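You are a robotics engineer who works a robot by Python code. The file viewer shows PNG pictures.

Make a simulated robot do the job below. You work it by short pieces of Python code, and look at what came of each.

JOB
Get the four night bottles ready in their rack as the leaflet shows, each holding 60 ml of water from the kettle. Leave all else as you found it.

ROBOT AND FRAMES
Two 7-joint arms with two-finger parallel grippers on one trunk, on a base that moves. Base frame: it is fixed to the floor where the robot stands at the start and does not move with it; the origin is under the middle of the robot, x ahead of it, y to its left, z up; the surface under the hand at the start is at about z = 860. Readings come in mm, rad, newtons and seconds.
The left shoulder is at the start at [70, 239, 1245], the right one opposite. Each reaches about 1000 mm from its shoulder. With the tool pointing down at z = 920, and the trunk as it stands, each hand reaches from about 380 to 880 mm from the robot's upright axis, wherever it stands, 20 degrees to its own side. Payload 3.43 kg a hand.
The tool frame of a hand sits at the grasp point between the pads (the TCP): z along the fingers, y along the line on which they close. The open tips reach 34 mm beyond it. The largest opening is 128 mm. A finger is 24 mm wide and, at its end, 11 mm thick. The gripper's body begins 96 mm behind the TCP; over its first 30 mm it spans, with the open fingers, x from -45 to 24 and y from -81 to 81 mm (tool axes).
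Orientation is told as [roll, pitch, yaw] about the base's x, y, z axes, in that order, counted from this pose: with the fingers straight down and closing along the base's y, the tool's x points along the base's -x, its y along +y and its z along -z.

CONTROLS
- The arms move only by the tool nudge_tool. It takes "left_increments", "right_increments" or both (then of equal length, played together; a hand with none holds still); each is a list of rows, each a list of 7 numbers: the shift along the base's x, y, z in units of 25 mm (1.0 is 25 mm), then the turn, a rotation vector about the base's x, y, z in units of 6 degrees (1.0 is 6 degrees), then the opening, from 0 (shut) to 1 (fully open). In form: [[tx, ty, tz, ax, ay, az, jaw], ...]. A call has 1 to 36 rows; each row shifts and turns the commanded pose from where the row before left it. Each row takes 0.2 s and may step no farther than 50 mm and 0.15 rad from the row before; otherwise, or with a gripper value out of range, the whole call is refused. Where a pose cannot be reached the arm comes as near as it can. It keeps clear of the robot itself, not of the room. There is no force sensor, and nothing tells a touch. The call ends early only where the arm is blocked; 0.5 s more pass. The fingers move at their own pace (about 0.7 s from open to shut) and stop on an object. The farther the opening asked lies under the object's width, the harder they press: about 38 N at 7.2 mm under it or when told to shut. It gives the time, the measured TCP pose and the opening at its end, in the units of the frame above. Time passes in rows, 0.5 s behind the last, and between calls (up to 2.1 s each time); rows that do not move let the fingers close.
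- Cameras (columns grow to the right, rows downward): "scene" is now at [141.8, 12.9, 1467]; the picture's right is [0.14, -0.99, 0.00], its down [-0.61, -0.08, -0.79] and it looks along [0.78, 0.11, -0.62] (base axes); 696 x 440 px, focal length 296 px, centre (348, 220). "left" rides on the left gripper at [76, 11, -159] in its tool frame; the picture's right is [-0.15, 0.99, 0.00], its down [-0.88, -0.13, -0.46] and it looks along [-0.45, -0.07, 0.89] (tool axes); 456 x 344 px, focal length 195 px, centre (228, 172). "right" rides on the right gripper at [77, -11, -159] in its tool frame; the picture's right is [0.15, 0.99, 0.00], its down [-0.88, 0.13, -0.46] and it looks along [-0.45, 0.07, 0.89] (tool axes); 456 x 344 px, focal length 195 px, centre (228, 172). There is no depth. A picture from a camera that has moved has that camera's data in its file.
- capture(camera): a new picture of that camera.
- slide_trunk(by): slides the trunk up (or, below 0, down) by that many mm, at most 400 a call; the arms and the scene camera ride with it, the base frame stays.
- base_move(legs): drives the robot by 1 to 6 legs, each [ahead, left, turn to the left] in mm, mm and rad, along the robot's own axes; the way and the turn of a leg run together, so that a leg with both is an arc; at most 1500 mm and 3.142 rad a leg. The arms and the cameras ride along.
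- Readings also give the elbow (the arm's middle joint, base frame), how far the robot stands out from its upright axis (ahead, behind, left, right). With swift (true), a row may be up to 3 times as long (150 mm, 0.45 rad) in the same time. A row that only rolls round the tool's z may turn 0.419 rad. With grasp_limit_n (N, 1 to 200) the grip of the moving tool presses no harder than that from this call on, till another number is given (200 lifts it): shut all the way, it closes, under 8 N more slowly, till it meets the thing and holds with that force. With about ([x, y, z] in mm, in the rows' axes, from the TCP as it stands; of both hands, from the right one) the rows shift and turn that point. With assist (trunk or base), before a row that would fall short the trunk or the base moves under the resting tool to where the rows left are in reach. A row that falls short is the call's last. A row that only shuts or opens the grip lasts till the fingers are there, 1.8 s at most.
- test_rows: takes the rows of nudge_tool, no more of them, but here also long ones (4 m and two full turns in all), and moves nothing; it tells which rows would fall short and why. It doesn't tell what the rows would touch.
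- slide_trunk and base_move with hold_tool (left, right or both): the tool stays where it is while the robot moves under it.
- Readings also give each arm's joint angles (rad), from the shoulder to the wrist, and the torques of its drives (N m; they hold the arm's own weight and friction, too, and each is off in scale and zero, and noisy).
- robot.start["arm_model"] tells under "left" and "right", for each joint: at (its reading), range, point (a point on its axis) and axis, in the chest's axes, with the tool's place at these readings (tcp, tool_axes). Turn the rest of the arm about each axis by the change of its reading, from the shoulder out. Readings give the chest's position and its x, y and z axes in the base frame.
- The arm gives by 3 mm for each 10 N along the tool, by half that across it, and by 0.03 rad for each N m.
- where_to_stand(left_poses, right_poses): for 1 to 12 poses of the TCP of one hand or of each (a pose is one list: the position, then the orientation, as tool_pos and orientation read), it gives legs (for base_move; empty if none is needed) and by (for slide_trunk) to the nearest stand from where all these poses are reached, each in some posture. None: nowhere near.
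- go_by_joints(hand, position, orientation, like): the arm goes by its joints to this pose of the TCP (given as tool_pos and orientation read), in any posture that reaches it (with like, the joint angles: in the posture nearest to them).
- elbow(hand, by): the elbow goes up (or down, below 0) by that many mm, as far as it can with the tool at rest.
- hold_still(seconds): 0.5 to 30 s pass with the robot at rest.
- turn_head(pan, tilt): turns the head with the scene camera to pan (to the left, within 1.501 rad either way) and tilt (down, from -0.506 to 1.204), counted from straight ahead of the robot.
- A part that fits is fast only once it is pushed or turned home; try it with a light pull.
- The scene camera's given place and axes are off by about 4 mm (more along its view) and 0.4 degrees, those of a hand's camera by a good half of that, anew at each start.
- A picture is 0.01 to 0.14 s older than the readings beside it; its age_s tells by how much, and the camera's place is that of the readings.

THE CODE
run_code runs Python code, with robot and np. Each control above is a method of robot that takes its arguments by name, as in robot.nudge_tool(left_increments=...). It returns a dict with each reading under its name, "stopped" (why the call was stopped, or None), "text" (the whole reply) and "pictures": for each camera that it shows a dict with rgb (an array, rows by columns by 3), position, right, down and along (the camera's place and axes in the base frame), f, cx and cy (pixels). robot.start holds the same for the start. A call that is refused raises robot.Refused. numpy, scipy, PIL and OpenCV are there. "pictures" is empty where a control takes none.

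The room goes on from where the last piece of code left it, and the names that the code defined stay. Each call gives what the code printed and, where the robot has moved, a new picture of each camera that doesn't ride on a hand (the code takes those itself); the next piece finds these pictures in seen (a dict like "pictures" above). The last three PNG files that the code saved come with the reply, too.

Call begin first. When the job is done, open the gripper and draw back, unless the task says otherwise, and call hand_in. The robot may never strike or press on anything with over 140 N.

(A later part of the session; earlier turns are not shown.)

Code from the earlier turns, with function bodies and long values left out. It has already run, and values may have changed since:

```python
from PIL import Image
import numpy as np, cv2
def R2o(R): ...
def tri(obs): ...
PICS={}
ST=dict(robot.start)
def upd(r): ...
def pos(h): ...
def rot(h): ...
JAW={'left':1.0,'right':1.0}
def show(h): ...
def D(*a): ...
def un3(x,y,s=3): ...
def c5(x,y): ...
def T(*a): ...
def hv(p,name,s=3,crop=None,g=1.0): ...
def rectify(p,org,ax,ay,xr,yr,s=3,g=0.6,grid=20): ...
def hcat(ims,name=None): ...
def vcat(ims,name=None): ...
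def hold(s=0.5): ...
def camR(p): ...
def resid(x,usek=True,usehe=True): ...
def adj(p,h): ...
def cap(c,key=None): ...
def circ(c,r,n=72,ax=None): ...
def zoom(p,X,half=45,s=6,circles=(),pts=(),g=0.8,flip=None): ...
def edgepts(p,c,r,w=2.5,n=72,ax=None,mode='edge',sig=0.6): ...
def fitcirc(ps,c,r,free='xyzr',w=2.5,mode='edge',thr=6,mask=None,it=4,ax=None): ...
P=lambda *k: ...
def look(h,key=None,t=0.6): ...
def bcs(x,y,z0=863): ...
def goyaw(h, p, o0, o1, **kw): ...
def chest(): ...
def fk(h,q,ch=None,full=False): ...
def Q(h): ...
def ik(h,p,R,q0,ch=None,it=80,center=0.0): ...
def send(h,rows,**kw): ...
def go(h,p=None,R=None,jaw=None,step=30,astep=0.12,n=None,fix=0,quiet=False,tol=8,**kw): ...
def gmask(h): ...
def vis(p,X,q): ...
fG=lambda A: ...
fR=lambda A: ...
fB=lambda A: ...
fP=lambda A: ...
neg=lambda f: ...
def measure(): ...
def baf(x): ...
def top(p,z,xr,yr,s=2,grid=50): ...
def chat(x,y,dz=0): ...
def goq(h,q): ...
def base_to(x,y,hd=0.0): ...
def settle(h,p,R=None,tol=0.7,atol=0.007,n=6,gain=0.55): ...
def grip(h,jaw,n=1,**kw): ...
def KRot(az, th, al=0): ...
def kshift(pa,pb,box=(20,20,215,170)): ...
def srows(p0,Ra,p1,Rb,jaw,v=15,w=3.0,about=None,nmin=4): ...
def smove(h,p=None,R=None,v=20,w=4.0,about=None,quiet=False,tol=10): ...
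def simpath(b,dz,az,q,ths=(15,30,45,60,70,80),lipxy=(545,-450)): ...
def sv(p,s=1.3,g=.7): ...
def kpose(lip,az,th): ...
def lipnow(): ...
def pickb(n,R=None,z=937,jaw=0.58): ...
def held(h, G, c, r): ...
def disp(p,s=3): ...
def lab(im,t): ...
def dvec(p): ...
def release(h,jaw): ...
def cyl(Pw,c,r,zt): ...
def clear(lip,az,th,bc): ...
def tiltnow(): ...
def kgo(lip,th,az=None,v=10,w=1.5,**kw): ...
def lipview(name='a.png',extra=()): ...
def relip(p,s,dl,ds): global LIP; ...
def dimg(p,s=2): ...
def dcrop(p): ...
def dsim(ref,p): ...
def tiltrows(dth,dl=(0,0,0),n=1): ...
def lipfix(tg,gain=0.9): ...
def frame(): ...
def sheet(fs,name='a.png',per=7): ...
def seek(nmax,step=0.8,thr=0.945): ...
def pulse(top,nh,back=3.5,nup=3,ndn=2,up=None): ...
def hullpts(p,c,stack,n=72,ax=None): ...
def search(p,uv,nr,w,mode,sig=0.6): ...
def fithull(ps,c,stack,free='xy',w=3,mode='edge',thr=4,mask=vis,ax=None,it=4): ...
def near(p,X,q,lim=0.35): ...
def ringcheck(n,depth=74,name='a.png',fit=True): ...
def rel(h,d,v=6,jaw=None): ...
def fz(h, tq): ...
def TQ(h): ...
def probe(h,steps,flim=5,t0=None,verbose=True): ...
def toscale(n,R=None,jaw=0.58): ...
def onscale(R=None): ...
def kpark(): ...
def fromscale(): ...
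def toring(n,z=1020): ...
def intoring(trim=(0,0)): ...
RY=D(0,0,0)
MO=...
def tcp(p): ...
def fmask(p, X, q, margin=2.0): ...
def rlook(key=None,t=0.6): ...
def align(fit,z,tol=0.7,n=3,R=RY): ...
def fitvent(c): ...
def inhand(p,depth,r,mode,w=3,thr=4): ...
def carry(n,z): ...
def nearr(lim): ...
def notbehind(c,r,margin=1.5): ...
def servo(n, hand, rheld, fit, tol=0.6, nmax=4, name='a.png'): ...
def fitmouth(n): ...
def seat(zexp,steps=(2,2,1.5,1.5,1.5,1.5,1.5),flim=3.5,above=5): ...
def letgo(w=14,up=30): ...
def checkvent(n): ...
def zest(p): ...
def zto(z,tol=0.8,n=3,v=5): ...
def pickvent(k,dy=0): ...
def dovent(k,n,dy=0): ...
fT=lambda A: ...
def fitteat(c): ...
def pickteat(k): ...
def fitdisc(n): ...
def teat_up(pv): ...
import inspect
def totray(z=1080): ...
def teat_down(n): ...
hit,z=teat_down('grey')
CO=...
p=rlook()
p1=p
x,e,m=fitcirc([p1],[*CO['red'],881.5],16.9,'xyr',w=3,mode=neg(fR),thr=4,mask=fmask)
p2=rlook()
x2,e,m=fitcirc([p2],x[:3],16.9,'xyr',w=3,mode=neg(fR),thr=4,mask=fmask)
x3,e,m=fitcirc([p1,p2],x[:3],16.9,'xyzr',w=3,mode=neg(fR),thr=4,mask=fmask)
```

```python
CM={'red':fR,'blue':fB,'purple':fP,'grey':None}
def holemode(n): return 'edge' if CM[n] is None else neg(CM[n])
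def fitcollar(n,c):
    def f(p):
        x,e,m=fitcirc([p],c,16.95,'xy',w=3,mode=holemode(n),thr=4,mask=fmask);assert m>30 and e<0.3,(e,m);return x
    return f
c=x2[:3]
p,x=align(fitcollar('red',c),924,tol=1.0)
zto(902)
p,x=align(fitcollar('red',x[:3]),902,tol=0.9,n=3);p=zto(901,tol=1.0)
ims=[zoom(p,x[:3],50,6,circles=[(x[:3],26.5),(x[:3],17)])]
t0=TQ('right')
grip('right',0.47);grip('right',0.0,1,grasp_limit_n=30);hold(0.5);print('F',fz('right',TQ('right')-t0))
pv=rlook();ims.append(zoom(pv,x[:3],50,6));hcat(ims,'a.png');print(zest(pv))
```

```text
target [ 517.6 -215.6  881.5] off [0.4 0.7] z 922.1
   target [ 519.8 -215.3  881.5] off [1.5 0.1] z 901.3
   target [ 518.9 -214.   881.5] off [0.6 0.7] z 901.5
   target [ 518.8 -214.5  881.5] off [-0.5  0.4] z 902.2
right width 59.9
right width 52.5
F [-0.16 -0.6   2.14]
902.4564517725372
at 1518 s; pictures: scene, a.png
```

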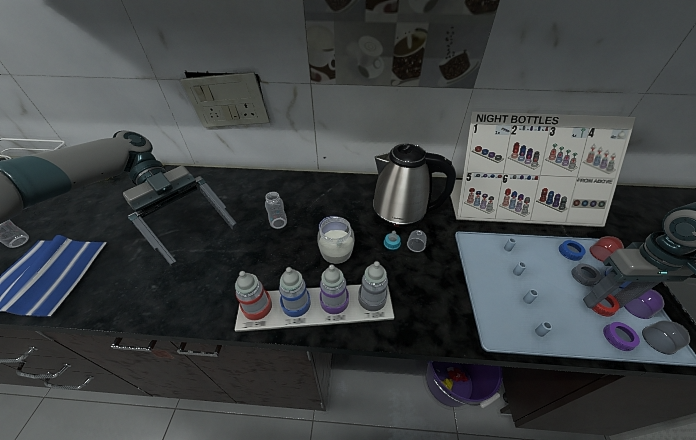

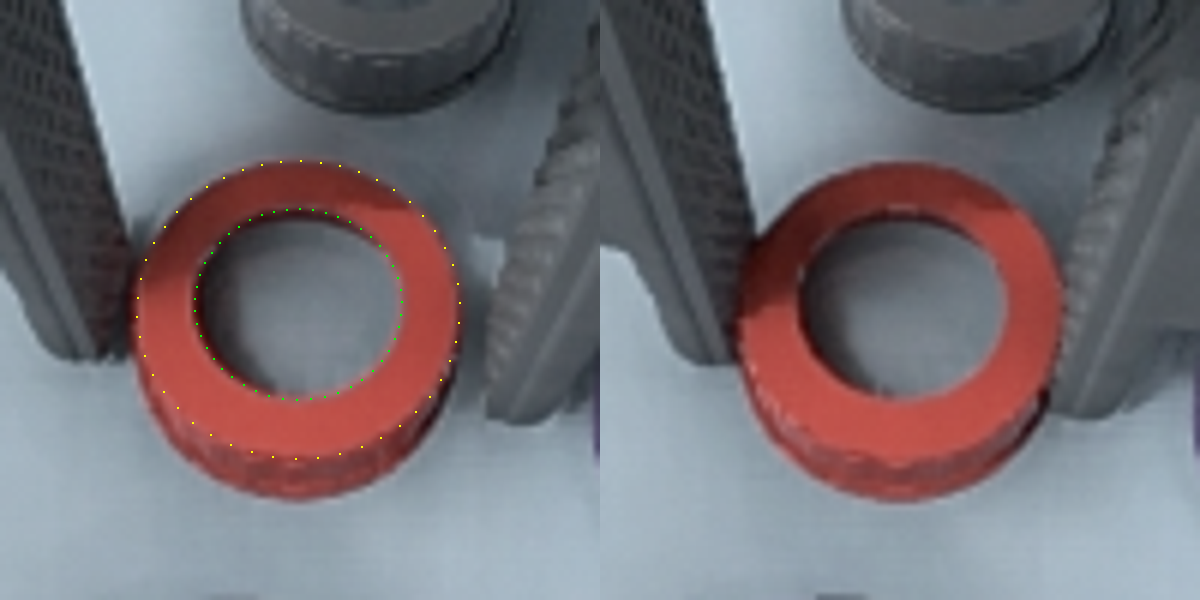

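```python
def collar_up(n,pv):
    dep=zest(pv)-881.5;h1,e,m=inhand(pv,dep,16.95,holemode(n))
    rel('right',[0,0,12],v=3);p=rlook();h2,e2,m2=inhand(p,dep,16.95,holemode(n));print('in hand',h1,h2,e,e2,m,m2)
    smove('right',[*pos('right')[:2],1085],RY,v=20,quiet=True);assert ST['right_grip_width']>50
    return np.array([(h1[0]+h2[0])/2,(h1[1]+h2[1])/2,dep+18.5])
HT=collar_up('red',pv);print(HT)
carry('red',1058)
p=rlook();c=tcp(p)+p['tR']@HT
print(inhand(p,HT[2]-18.5,16.95,holemode('red')))
x,e,m=fitmouth('red')(p,notbehind(c,27.8));print(x,e,m,c)
hcat([zoom(p,[*MO['red'],975],50,7,circles=[(x[:3],x[3]),(c,27.8),([*x[:2],934],28.3),([*x[:2],943],28.3)]),zoom(p,[*MO['red'],975],50,7)],'a.png')
hv(cap('left'),'b.png',6,crop=(130,140,280,280),g=.7)
```

```text
in hand [ 0.18 -0.11 20.96] [ 0.46 -0.18 20.96] 0.12057863483962361 0.1312896631605444 72 72
[ 0.32 -0.14 39.46]
right pos [ 504.3  577.4 1058.8] ori deg [-0.11  0.11 -0.11] w 52.6 q [ 1.53 -0.18 -1.5   1.57  1.53 -1.66  1.75] elb [526.8, 236.4, 1270.2] t 1534.0
(array([ 0.47, -0.31, 20.96]), 0.12563622459759904, 72)
[506.94 579.44 965.    22.45] 0.3668488931308072 14 [ 503.64  576.01 1019.79]
at 1535 s; pictures: scene, a.png, b.png
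```

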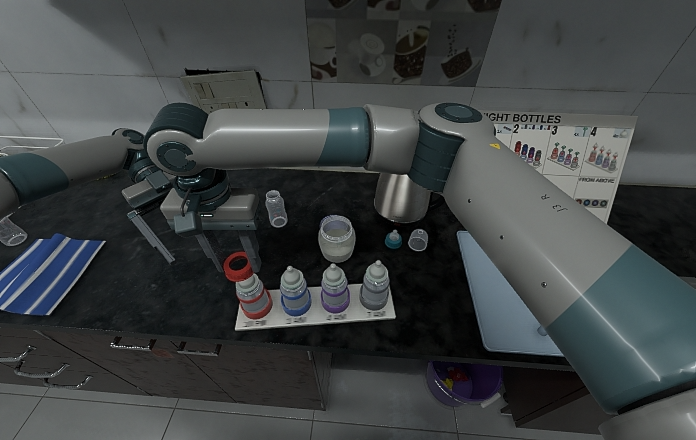

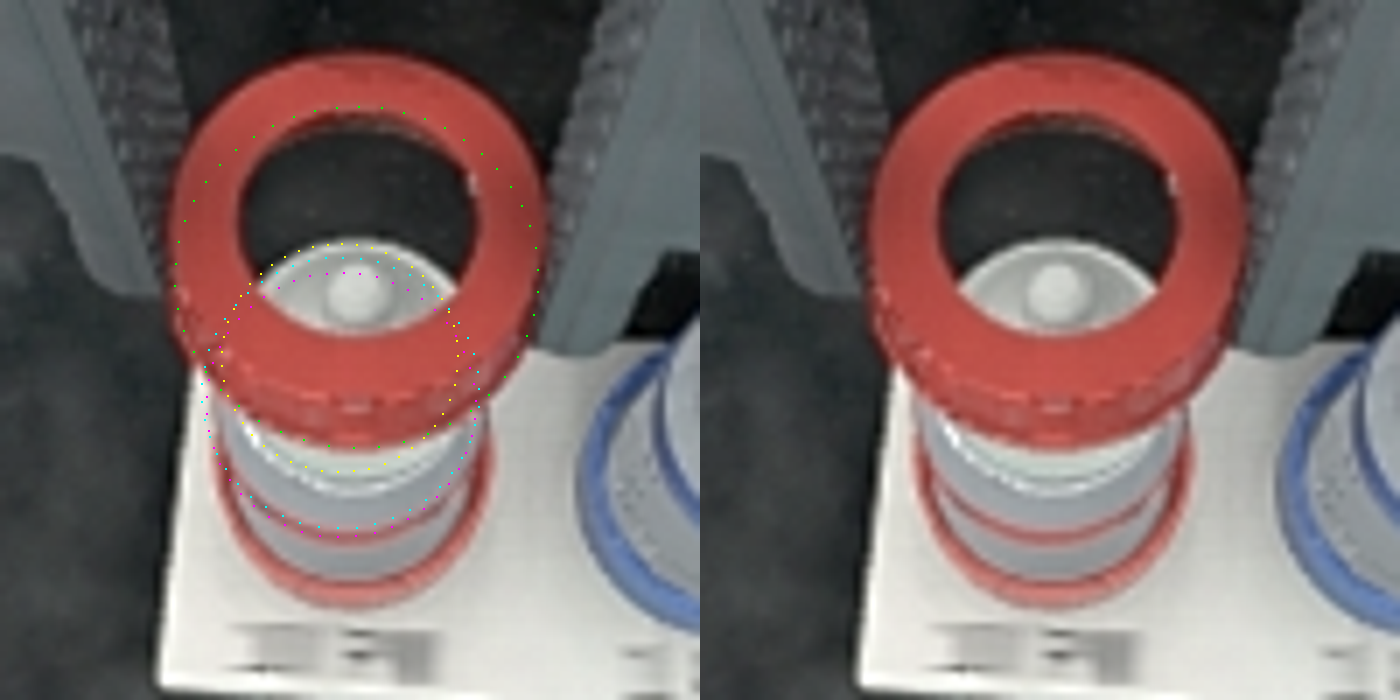

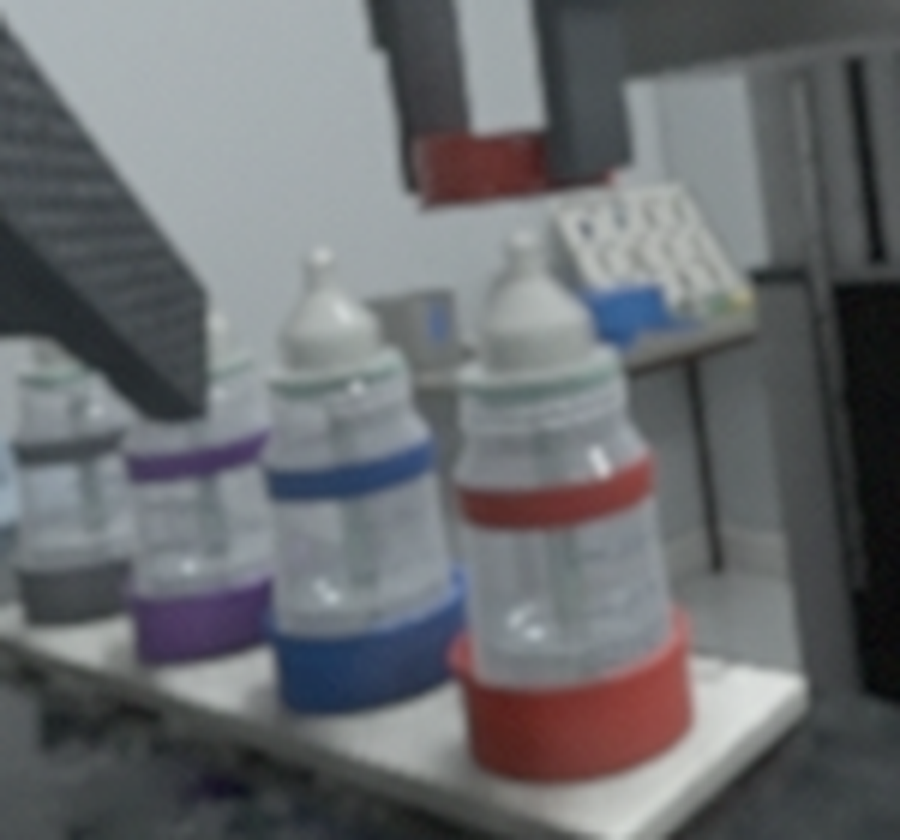

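```python
def featpic(p,f):
    q={k:v for k,v in p.items() if k!='sm'};F=f(p['rgb'].astype(float));q['rgb']=np.stack([F]*3,-1);return q
fD=lambda A:-A.mean(-1)
def fitband(n,c=None,w=3):
    f=CM[n] or fD
    return lambda p,mask:fitcirc([featpic(p,f)],[*(MO[n] if c is None else c),938.5],28.3,'xy',w=w,mode='bright',thr=6,mask=lambda p,X,q:mask(p,X,q)&nearr(0.45)(p,X,q))
def inhole(c,r,margin=1.5):
    def f(p,X,q):
        o=p['position'];Y=o+(X-o)*((c[2]-o[2])/(X[:,2]-o[2]))[:,None];return (np.linalg.norm(Y[:,:2]-c[:2],axis=1)<r-margin)
    return f
fL=lambda A:A.mean(-1)
def collar_meas(n,p):
    c=tcp(p)+p['tR']@HT;ct=c+[0,0,18.5]
    xb,e,m=fitband(n)(p,notbehind(c,28))
    mk=lambda p,X,q:(inhole(ct,17)(p,X,q)&inhole(ct-[0,0,4],17)(p,X,q))|(notbehind(c,28)(p,X,q)&notbehind(ct,26.5)(p,X,q))
    xf,e2,m2=fitcirc([p],[*xb[:2],972],22.4,'xy',w=2.5,mode=fL,thr=8,mask=mk)
    print('held',c.round(1),'band off',(xb[:2]-c[:2]).round(1),round(e,2),m,'flange off',(xf[:2]-c[:2]).round(1),round(e2,2),m2)
    im=zoom(p,[*MO[n],975],50,7,circles=[(xf[:3],22.4),(c,27.8),(xb[:3],28.3)])
    return c,xb,xf,im
ims=[]
for i in range(2):
    p=rlook();c,xb,xf,im=collar_meas('red',p);ims.append(im)
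hcat(ims,'a.png')
```

```text
held [ 504.1  576.  1019.9] band off [2.2 1.4] 0.02 21 flange off [ 1.3 -0.3] 0.12 35
held [ 503.6  576.  1019.8] band off [2.6 1.4] 0.12 21 flange off [ 1.7 -0.2] 0.12 35
at 1536 s; pictures: scene, a.png
```

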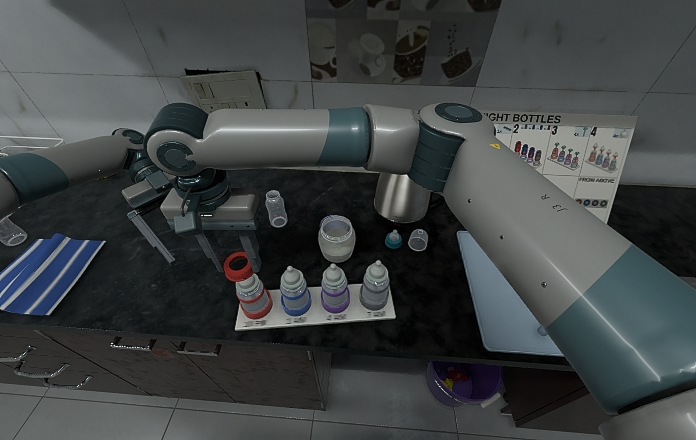

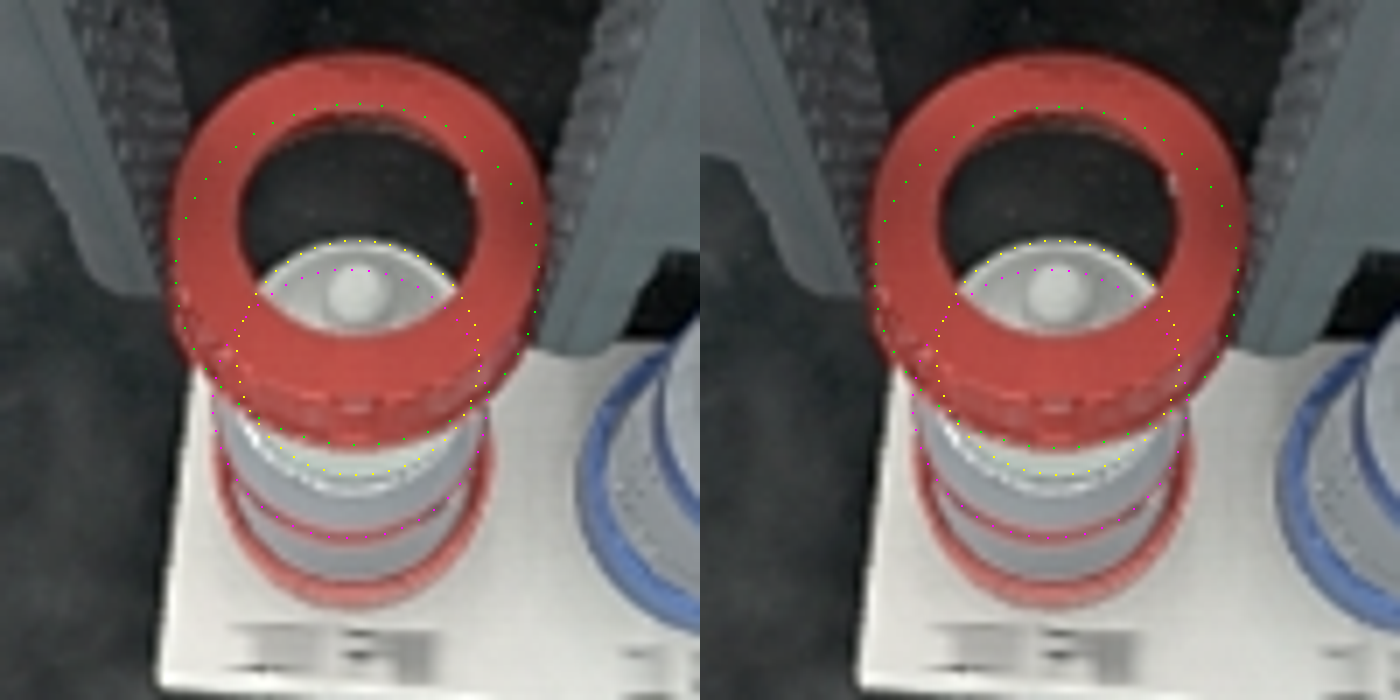

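```python
rel('right',[1.7,0.6,0]);rel('right',[0,0,-12],v=4)
p=rlook();c,xb,xf,im=collar_meas('red',p);ims=[im]
rel('right',[0,0,-22],v=4)
p=rlook();c,xb,xf,im=collar_meas('red',p);ims.append(im);hcat(ims,'a.png')
hv(cap('left'),'b.png',8,crop=(170,150,260,260),g=.7)
```

```text
held [ 506.3  576.9 1008.5] band off [0.9 0.7] 0.13 22 flange off [ 0.2 -0.8] 0.24 31
held [505.5 577.2 986.2] band off [1.8 1.6] 0.02 22 flange off [1.2 0.1] 0.06 20
at 1540 s; pictures: scene, a.png, b.png
```

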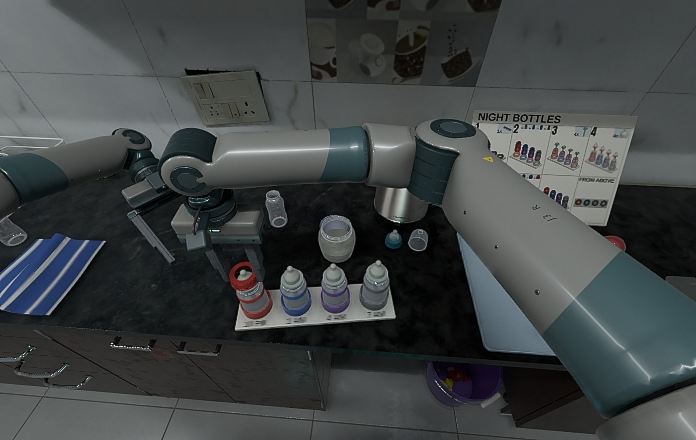

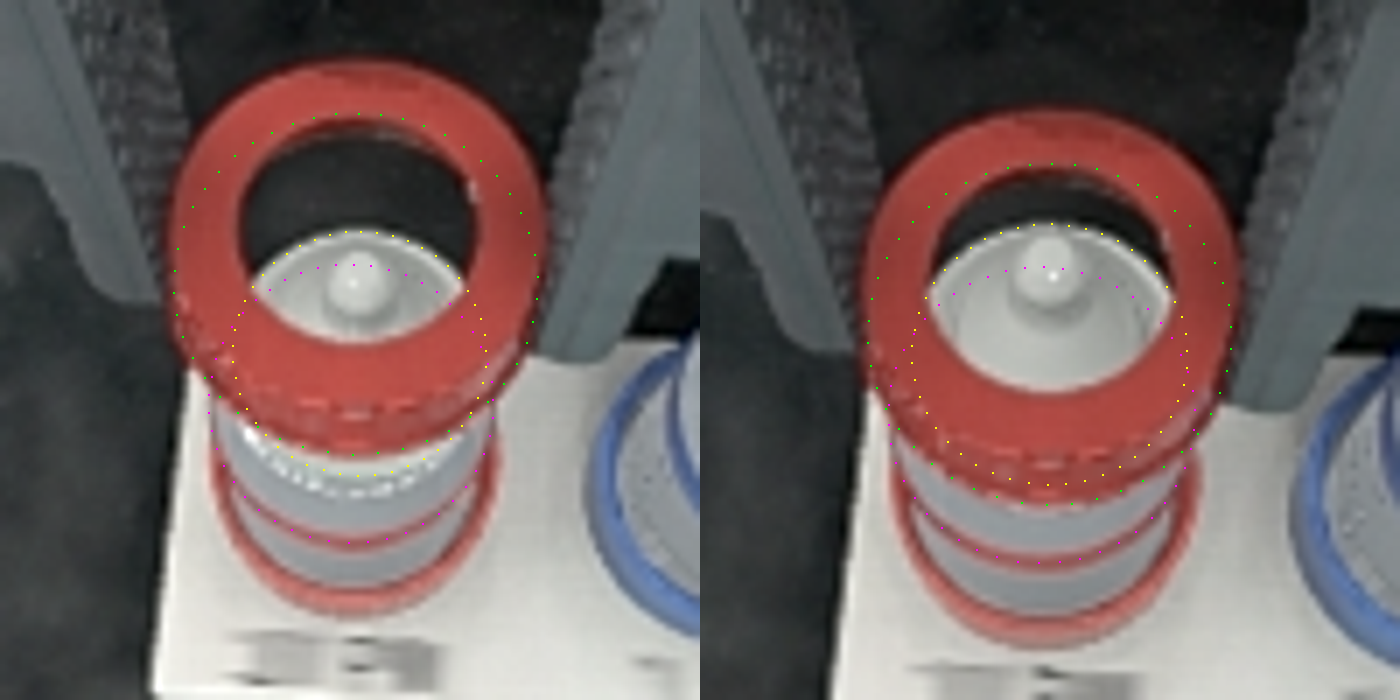

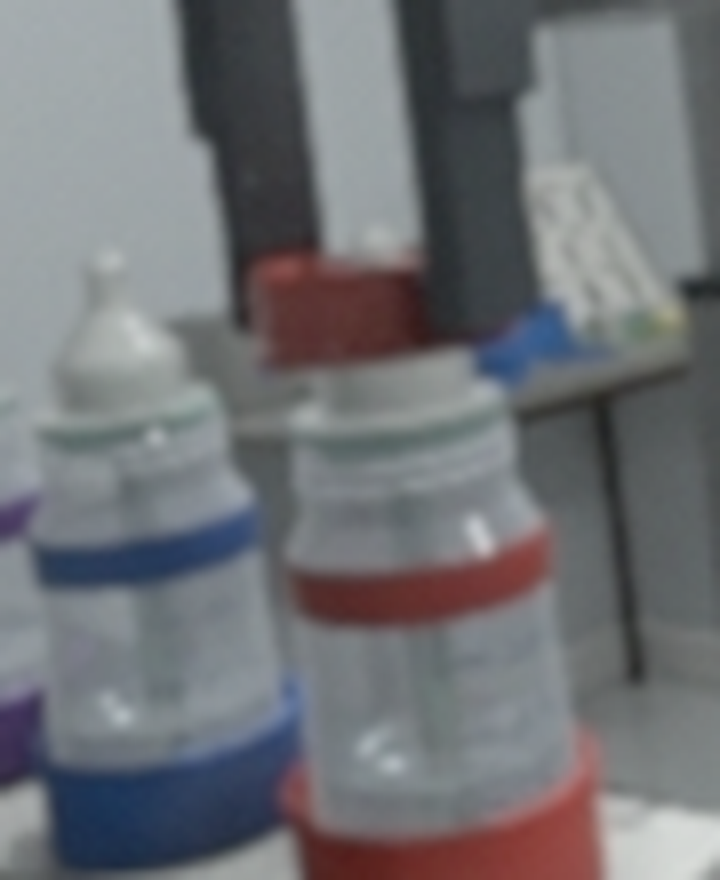

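```python
rel('right',[0.9,0.6,0]);rel('right',[0,0,-8],v=3);hold(.5)
T0=TQ('right');hit=probe('right',(2,2,2,2,2,2,2,2,2,2,1.5,1.5,1.5),flim=4,t0=T0)
p=rlook();print(hit,zest(p))
hcat([zoom(p,[*MO['red'],975],50,7)],'a.png')
hv(cap('left'),'b.png',8,crop=(170,150,260,260),g=.7)
```

```text
cmd 1016.0 [ 508.5  577.5 1017.5] F [ 0.  -0.5  0.7] w 52.6
cmd 1014.0 [ 507.6  577.8 1013.6] F [ 1.2  0.2 -1.3] w 52.6
cmd 1012.0 [ 507.3  577.4 1010.5] F [ 0.7 -0.2 -1.1] w 52.6
cmd 1010.0 [ 508.7  576.5 1008.9] F [ 1.2 -0.2 -0.5] w 52.6
cmd 1008.0 [ 508.4  577.6 1006.2] F [ 0.3 -0.3  0.1] w 52.6
cmd 1006.0 [ 508.2  577.  1004.7] F [ 0.6  0.1 -0.2] w 52.6
cmd 1004.0 [ 508.5  576.8 1003.2] F [ 0.5 -0.7 -0.7] w 52.6
cmd 1002.0 [ 508.5  576.7 1003.1] F [ 0.4 -1.2  4.3] w 52.6
True 1003.7502294430697
at 1552 s; pictures: scene, a.png, b.png
```

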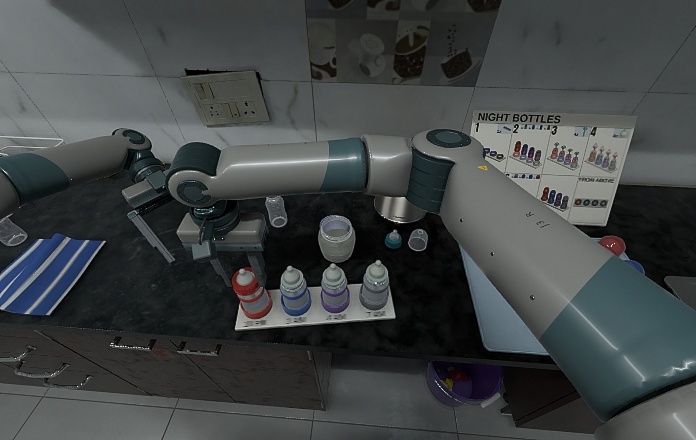

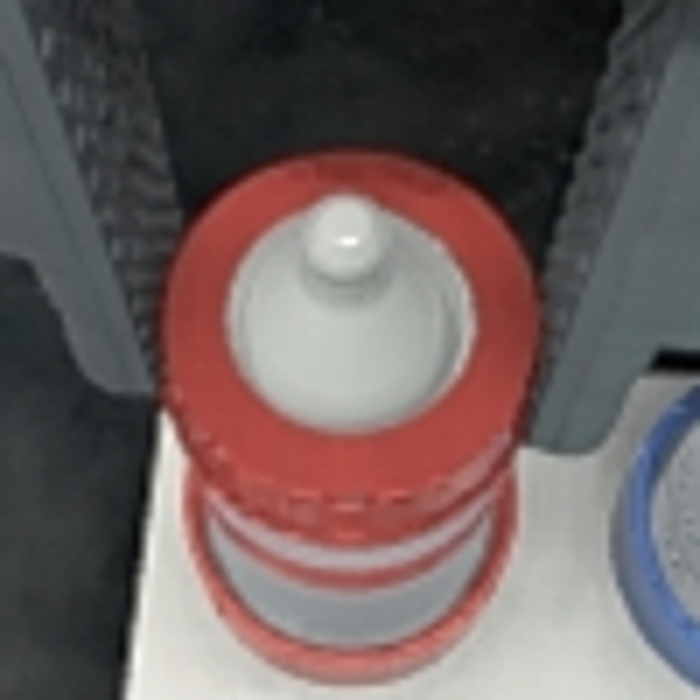

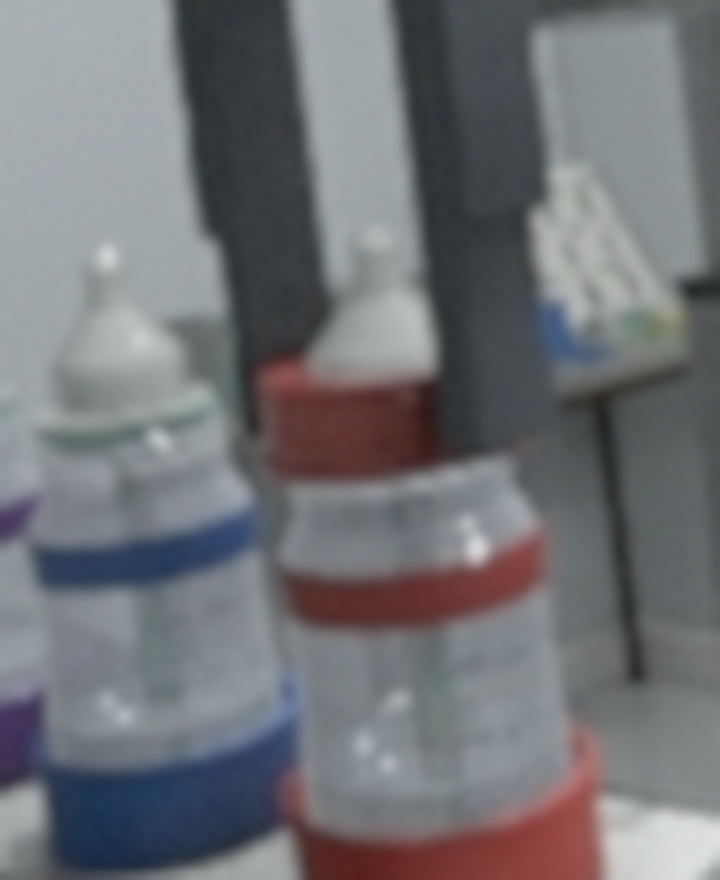

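```python
rel('right',[-1.3,0,0]);hold(.5);print(fz('right',TQ('right')-T0).round(1),pos('right'))
hit=probe('right',(1,1,1,1,1,1,1,1),flim=16,t0=T0)
p=rlook();print(hit,zest(p))
hcat([zoom(p,[*MO['red'],975],50,7)],'a.png')
hv(cap('left'),'b.png',8,crop=(170,150,260,260),g=.7)
```

```text
[ 1.3 -1.   4.4] [ 508.1  576.8 1003.1]
cmd 1002.1 [ 507.8  577.5 1003.1] F [ 1.6 -1.1  3.6] w 52.6
cmd 1001.1 [ 507.7  577.5 1003. ] F [ 2.5 -1.3  5.7] w 52.6
cmd 1000.1 [ 507.7  577.5 1002.9] F [ 1.8 -2.  10.9] w 52.6
cmd 999.1 [ 507.6  577.6 1002.9] F [ 2.1 -1.5 13.7] w 52.6
cmd 998.1 [ 507.5  577.7 1002.9] F [ 2.2 -1.7 16.4] w 52.6
True 1003.2423022519589
at 1558 s; pictures: scene, a.png, b.png
```

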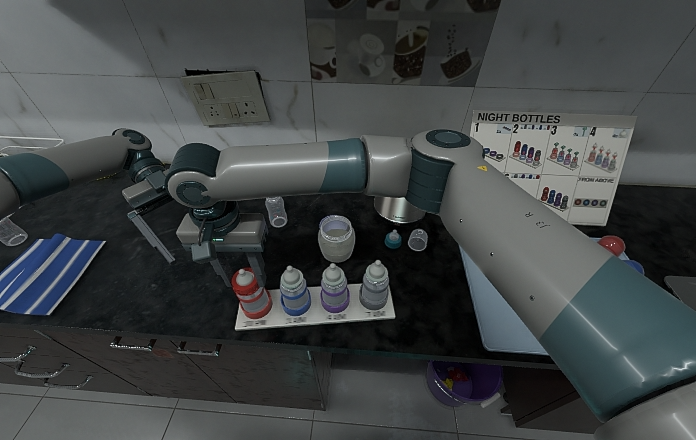

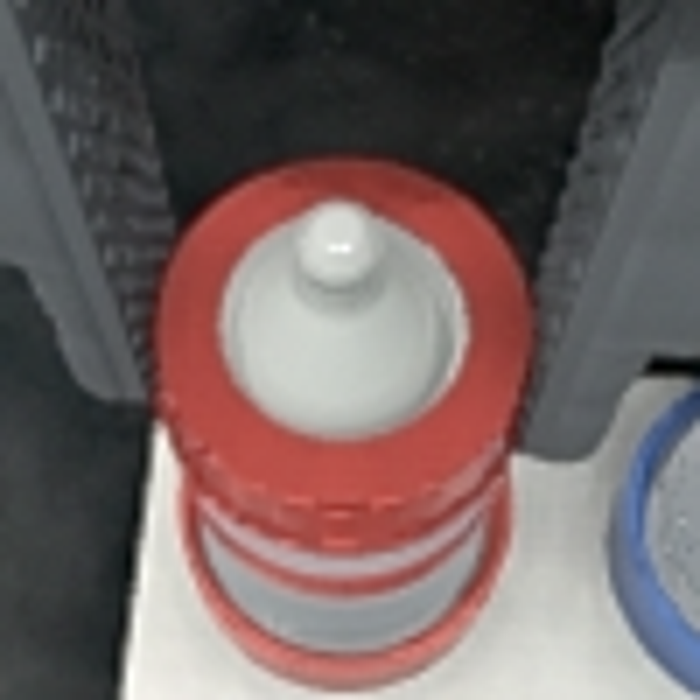

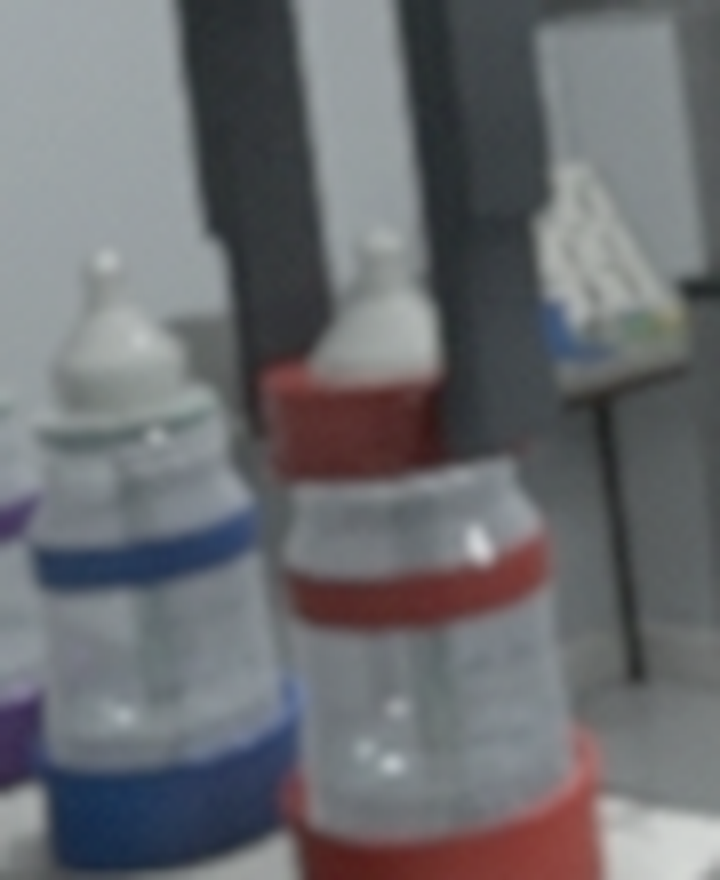

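```python
rel('right',[0,0,2.8],v=3);hold(.5);print(fz('right',TQ('right')-T0).round(1),pos('right'))
def yawdeg(h='right'):
    R=rot(h);return np.degrees(np.arctan2(-R[1,0],-R[0,0]))
def twist(deg,dz=0,w=6,h='right'):
    n=max(1,int(np.ceil(abs(deg)/w)));return send(h,[[0,0,dz/n/25,0,0,deg/n/6,JAW[h]]]*n)
ims=[]
for i in range(4):
    r=twist(-15);hold(.5);p=rlook(t=0.5)
    print('yaw %.1f'%yawdeg(),'q7 %.2f'%Q('right')[6],pos('right'),'z %.1f'%zest(p),'F',fz('right',TQ('right')-T0).round(1),'t7 %.3f'%(TQ('right')-T0)[6],r['stopped'])
    if i%2==1: ims.append(zoom(cap('left'),[*MO['red'],950],45,7,g=.7))
hcat(ims,'b.png');hcat([zoom(p,[*MO['red'],975],50,7)],'a.png')
```

```text
[ 1.6 -1.9 10.4] [ 507.4  577.8 1002.9]
yaw -14.7 q7 1.99 [ 506.6  577.5 1003.3] z 1003.8 F [ 1.4 -1.3  8.4] t7 0.000 None
yaw -29.9 q7 2.25 [ 506.6  577.6 1003.2] z 1003.4 F [ 0.3 -2.4  7.4] t7 0.020 None
yaw -44.8 q7 2.51 [ 506.5  577.4 1003. ] z 1003.1 F [ 1.2 -3.4 10.4] t7 0.000 None
yaw -59.7 q7 2.77 [ 506.6  577.6 1002.9] z 1003.0 F [ 0.7 -4.4  8.1] t7 0.030 None
at 1567 s; pictures: scene, b.png, a.png
```

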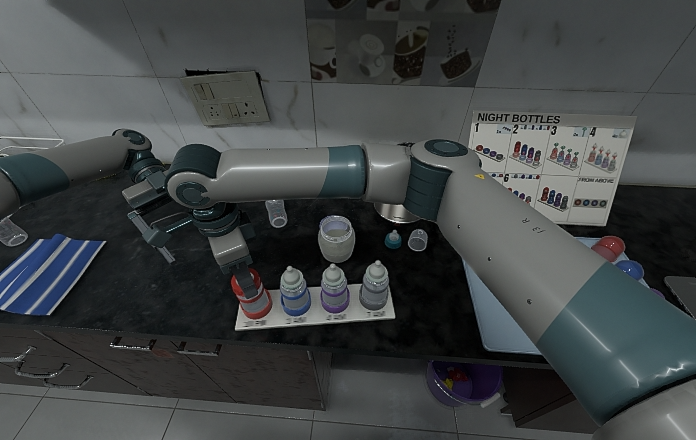

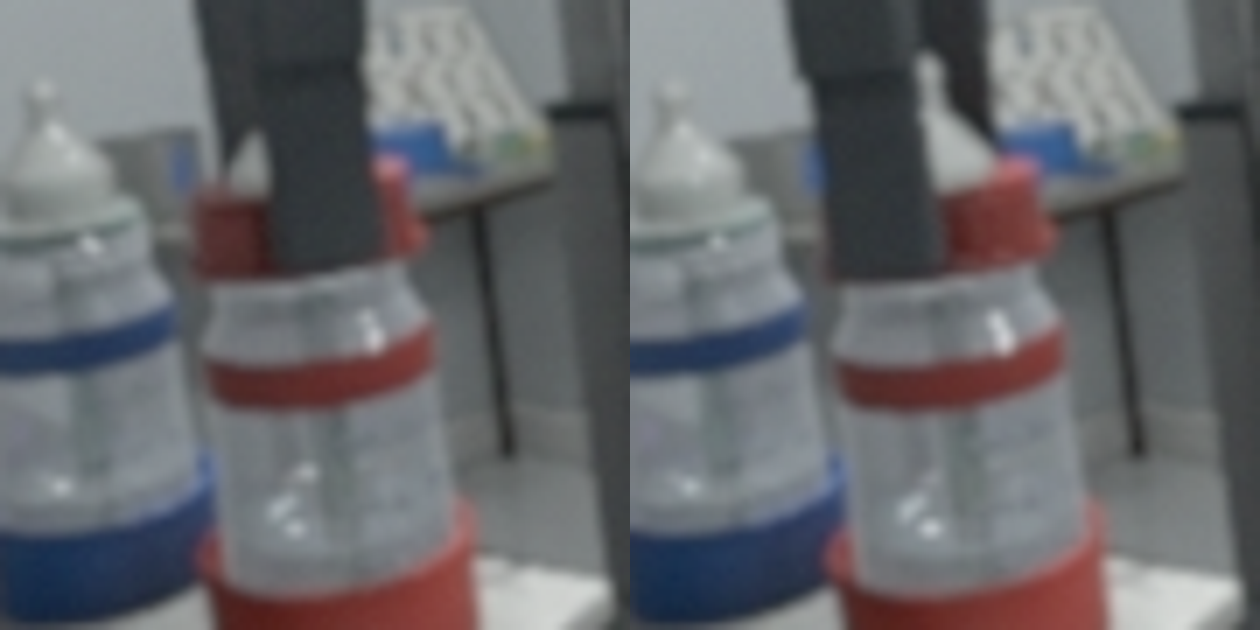

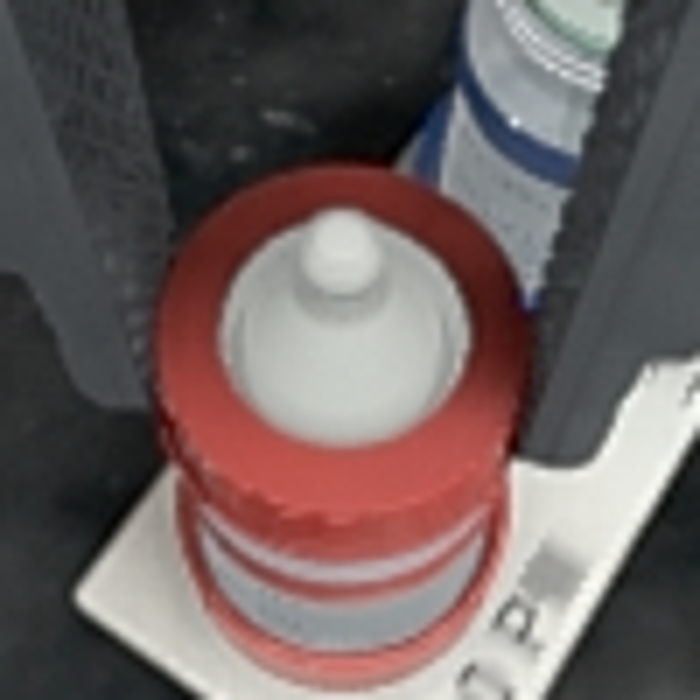

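```python
rel('right',[0,0,2],v=3);twist(60);hold(.5);print(yawdeg(),pos('right'),fz('right',TQ('right')-T0).round(1))
ims=[zoom(cap('left'),[*MO['red'],950],45,7,g=.7)]
rel('right',[0,0,7],v=2);hold(.6);print(pos('right'),fz('right',TQ('right')-T0).round(1))
ims.append(zoom(cap('left'),[*MO['red'],950],45,7,g=.7));hcat(ims,'b.png')
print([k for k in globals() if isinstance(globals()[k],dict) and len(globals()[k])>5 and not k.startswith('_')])
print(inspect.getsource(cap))
```

```text
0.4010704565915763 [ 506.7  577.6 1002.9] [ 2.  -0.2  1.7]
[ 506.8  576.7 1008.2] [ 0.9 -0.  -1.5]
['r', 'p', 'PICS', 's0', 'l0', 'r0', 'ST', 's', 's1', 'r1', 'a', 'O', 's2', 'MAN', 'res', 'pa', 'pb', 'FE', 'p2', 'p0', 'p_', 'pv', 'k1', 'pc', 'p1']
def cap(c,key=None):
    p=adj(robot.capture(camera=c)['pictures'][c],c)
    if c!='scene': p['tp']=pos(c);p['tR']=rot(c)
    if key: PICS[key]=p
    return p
at 1572 s; pictures: scene, b.png
```

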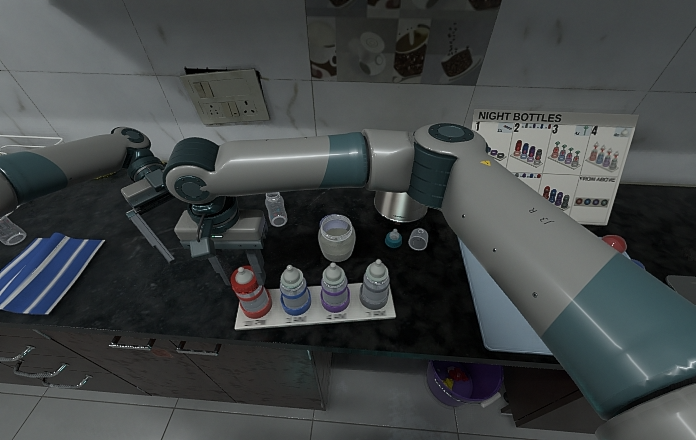

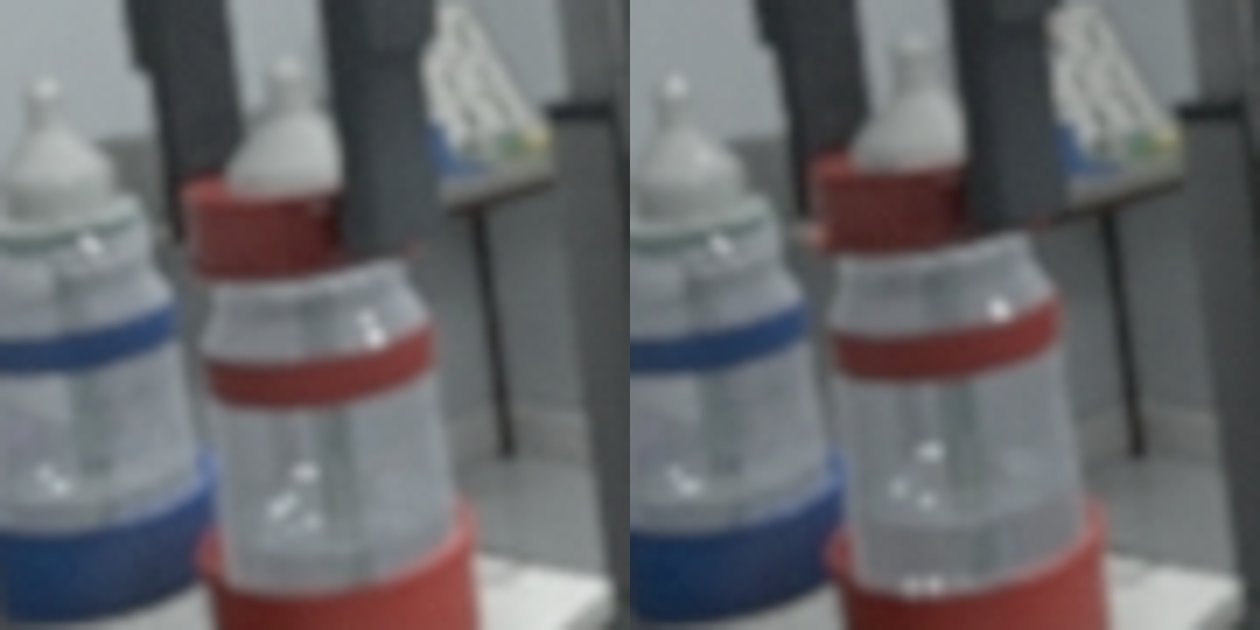

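```python
hit=probe('right',(2,2,1.5,1.5,1,1),flim=2.5,t0=T0)
print(list(PICS.keys()))
```

```text
cmd 1006.2 [ 505.4  576.6 1008. ] F [ 2.5 -0.  -1.4] w 52.6
cmd 1004.2 [ 506.1  577.9 1004.8] F [ 0.6 -0.7 -2. ] w 52.6
cmd 1002.7 [ 506.   576.5 1002.5] F [ 2.8 -1.3 -2.4] w 52.6
cmd 1001.2 [ 505.8  576.4 1002.3] F [ 3.1 -1.3  3.6] w 52.6
['s0', 'l0', 'r0', 's1', 'r1', 'r2', 'r3', 'r4', 't1', 't2', 't3', 't4', 't5', 't6', 'k1', 'k2', 'k3', 'k4', 's2', 'u0', 'u1', 'u2', 'u3', 'u4', 'v1', 'v2', 'v3', 'cr0', 'cr1', 'cr2', 'cr3', 'cr4', 'cr5', 'cr6', 'cl0', 'cl1', 'cl2', 'cl3', 'cl4', 'cl5', 'cl6', 'w1', 'w2', 'up', 'up2', 'g1', 'g2', 'g3', 'home_scene', 'g4', 'g5', 'g6', 'g7', 'h1', 'h2', 'h3', 'h4', 'h5', 'h6', 'h7', 'R1', 'R2', 'P0', 'P1', 'hb_grey', 'sb1', 'sb2', 'sb3', 'k10', 'k11', 'k12', 'h8', 'p1', 'p2', 'm0', 'm1', 'm2', 'm3', 'm4', 'm5', 'vent_red', 'vent_blue', 'vent_purple', 'vent_grey']
at 1576 s; pictures: scene
```

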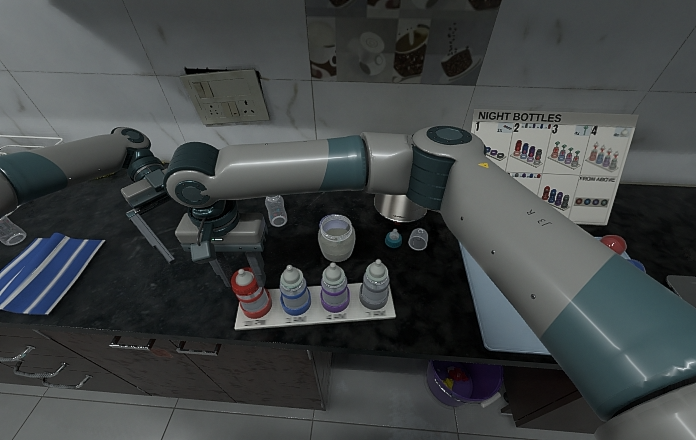

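```python
ims=[Image.fromarray(PICS[k]['rgb']).rotate(180) for k in ['r1','r2','r3','r4']]
ims2=[Image.fromarray(PICS[k]['rgb']).rotate(180) for k in ['t1','t2','t3','t4']]
W=Image.new('RGB',(456*4,688))
for i,im in enumerate(ims): W.paste(im,(456*i,0))
for i,im in enumerate(ims2): W.paste(im,(456*i,344))
W.save('a.png')
```

```text
at 1576 s; pictures: a.png
```

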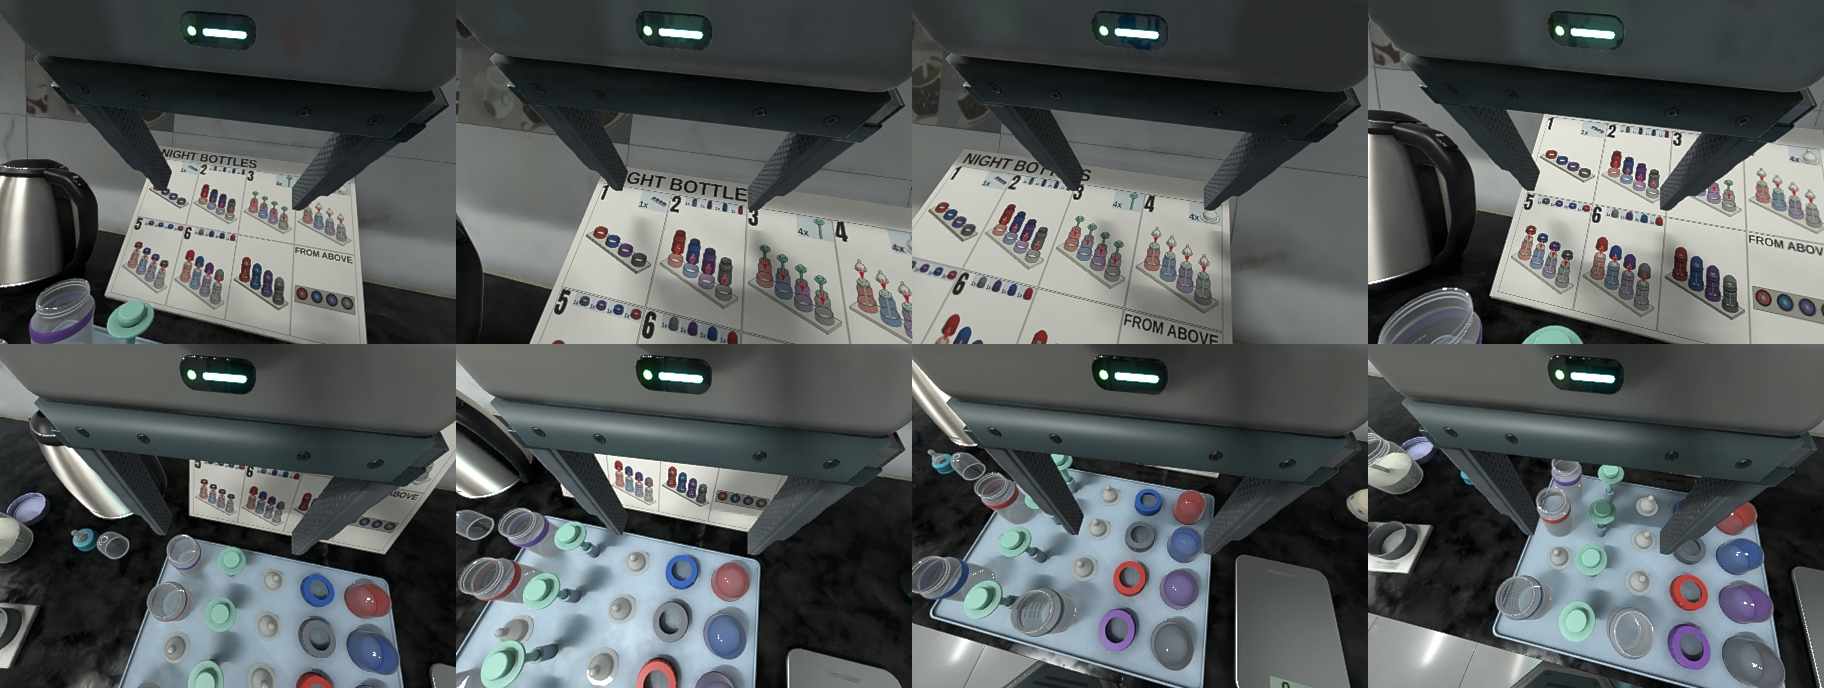

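```python
hv(PICS['r4'],'a.png',7,crop=(135,190,385,330),g=0.8)
```

```text
at 1576 s; pictures: a.png
```

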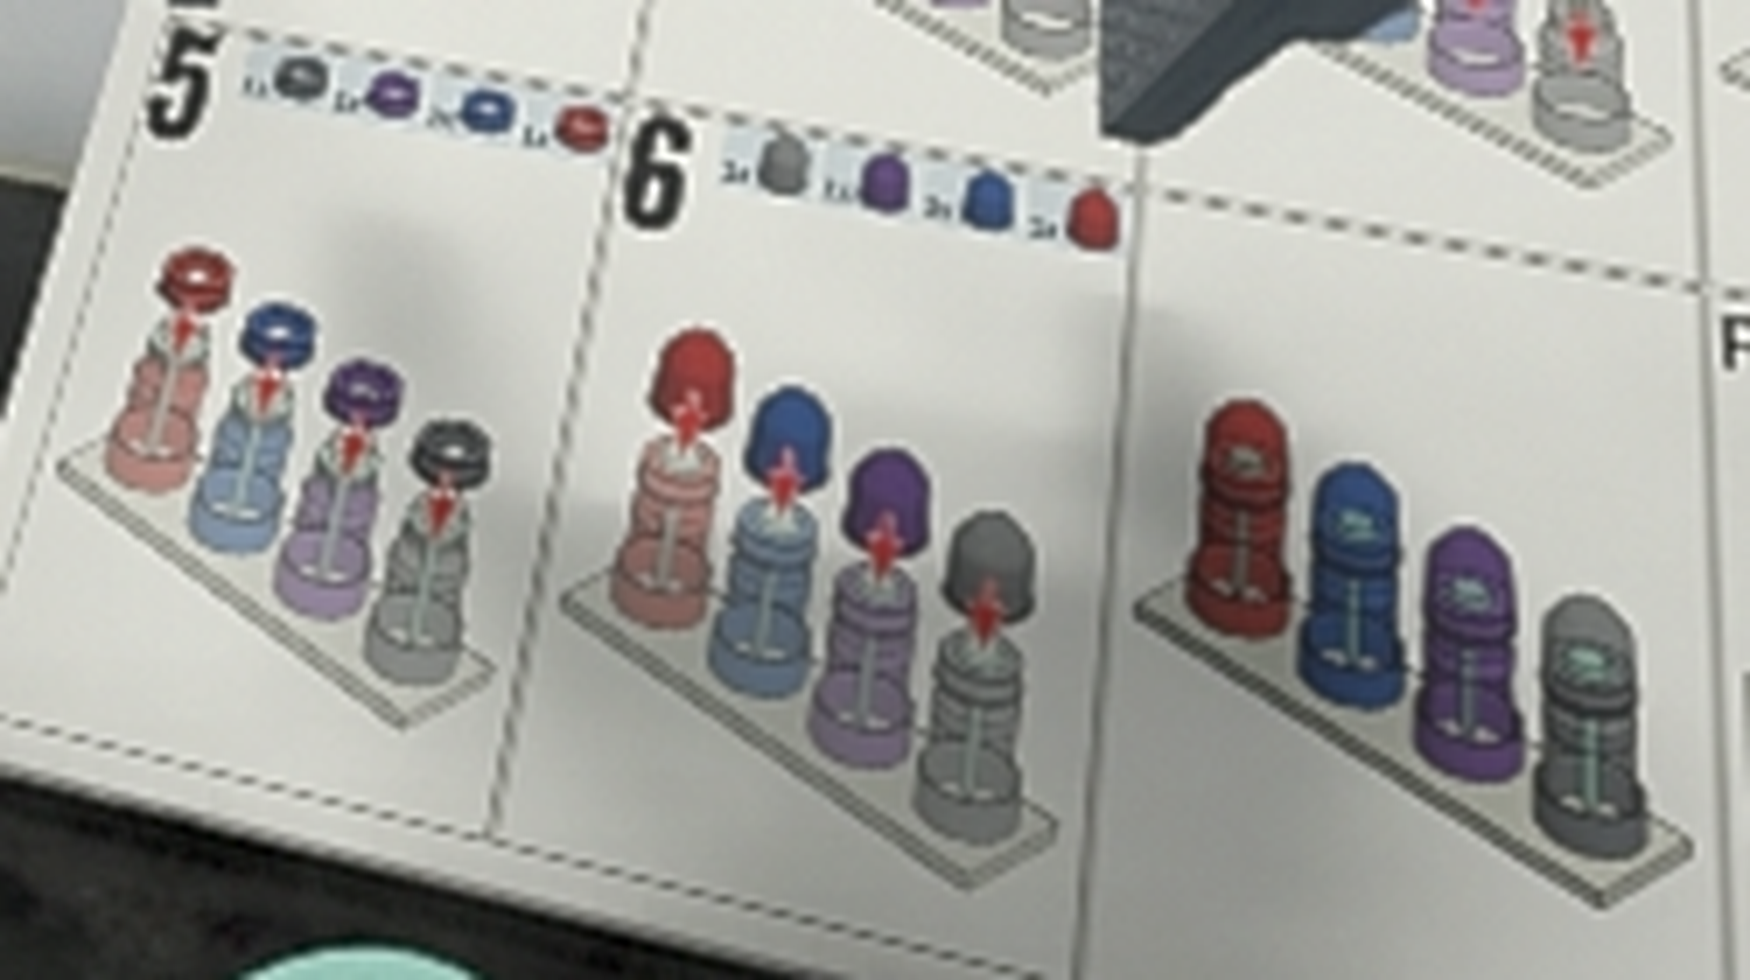

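```python
def avgcap(c,n=4):
    ps=[cap(c) for i in range(n)];p=dict(ps[-1]);p.pop('sm',None)
    A=[q['rgb'].astype(float) for q in ps];m=np.mean([a.mean() for a in A]);p['rgb']=np.clip(np.mean([a*m/a.mean() for a in A],0),0,255).astype(np.uint8);return p
def both(n):
    hold(.5);pl=avgcap('left');pr=avgcap('right')
    return pl,pr,zoom(pl,[*MO[n],945],42,6,g=.7),zoom(pr,[*MO[n],945],42,6,g=.7)
rel('right',[-0.3,0,-1.8],v=3)
L=[];Rr=[];PL=[]
for d in (0,-35,-35):
    if d: twist(d)
    pl,pr,a,b=both('red');L.append(a);Rr.append(b);PL.append(pl)
    print('yaw %.1f'%yawdeg(),'q7 %.2f'%Q('right')[6],pos('right'),'z %.1f'%zest(pr),'F',fz('right',TQ('right')-T0).round(1),'t7 %.3f'%(TQ('right')-T0)[6])
hcat(L,'a.png');hcat(Rr,'b.png')
```

```text
yaw 0.3 q7 1.73 [ 505.8  576.3 1002.3] z 1002.7 F [ 3.6 -1.4  6.6] t7 0.000
yaw -34.9 q7 2.33 [ 507.1  578.7 1002. ] z 1001.4 F [ 1.  -2.   6.2] t7 0.070
yaw -69.8 q7 2.94 [ 507.3  578.5 1001.6] z 1002.0 F [-0.  -2.8  5.4] t7 0.030
at 1581 s; pictures: scene, a.png, b.png
```

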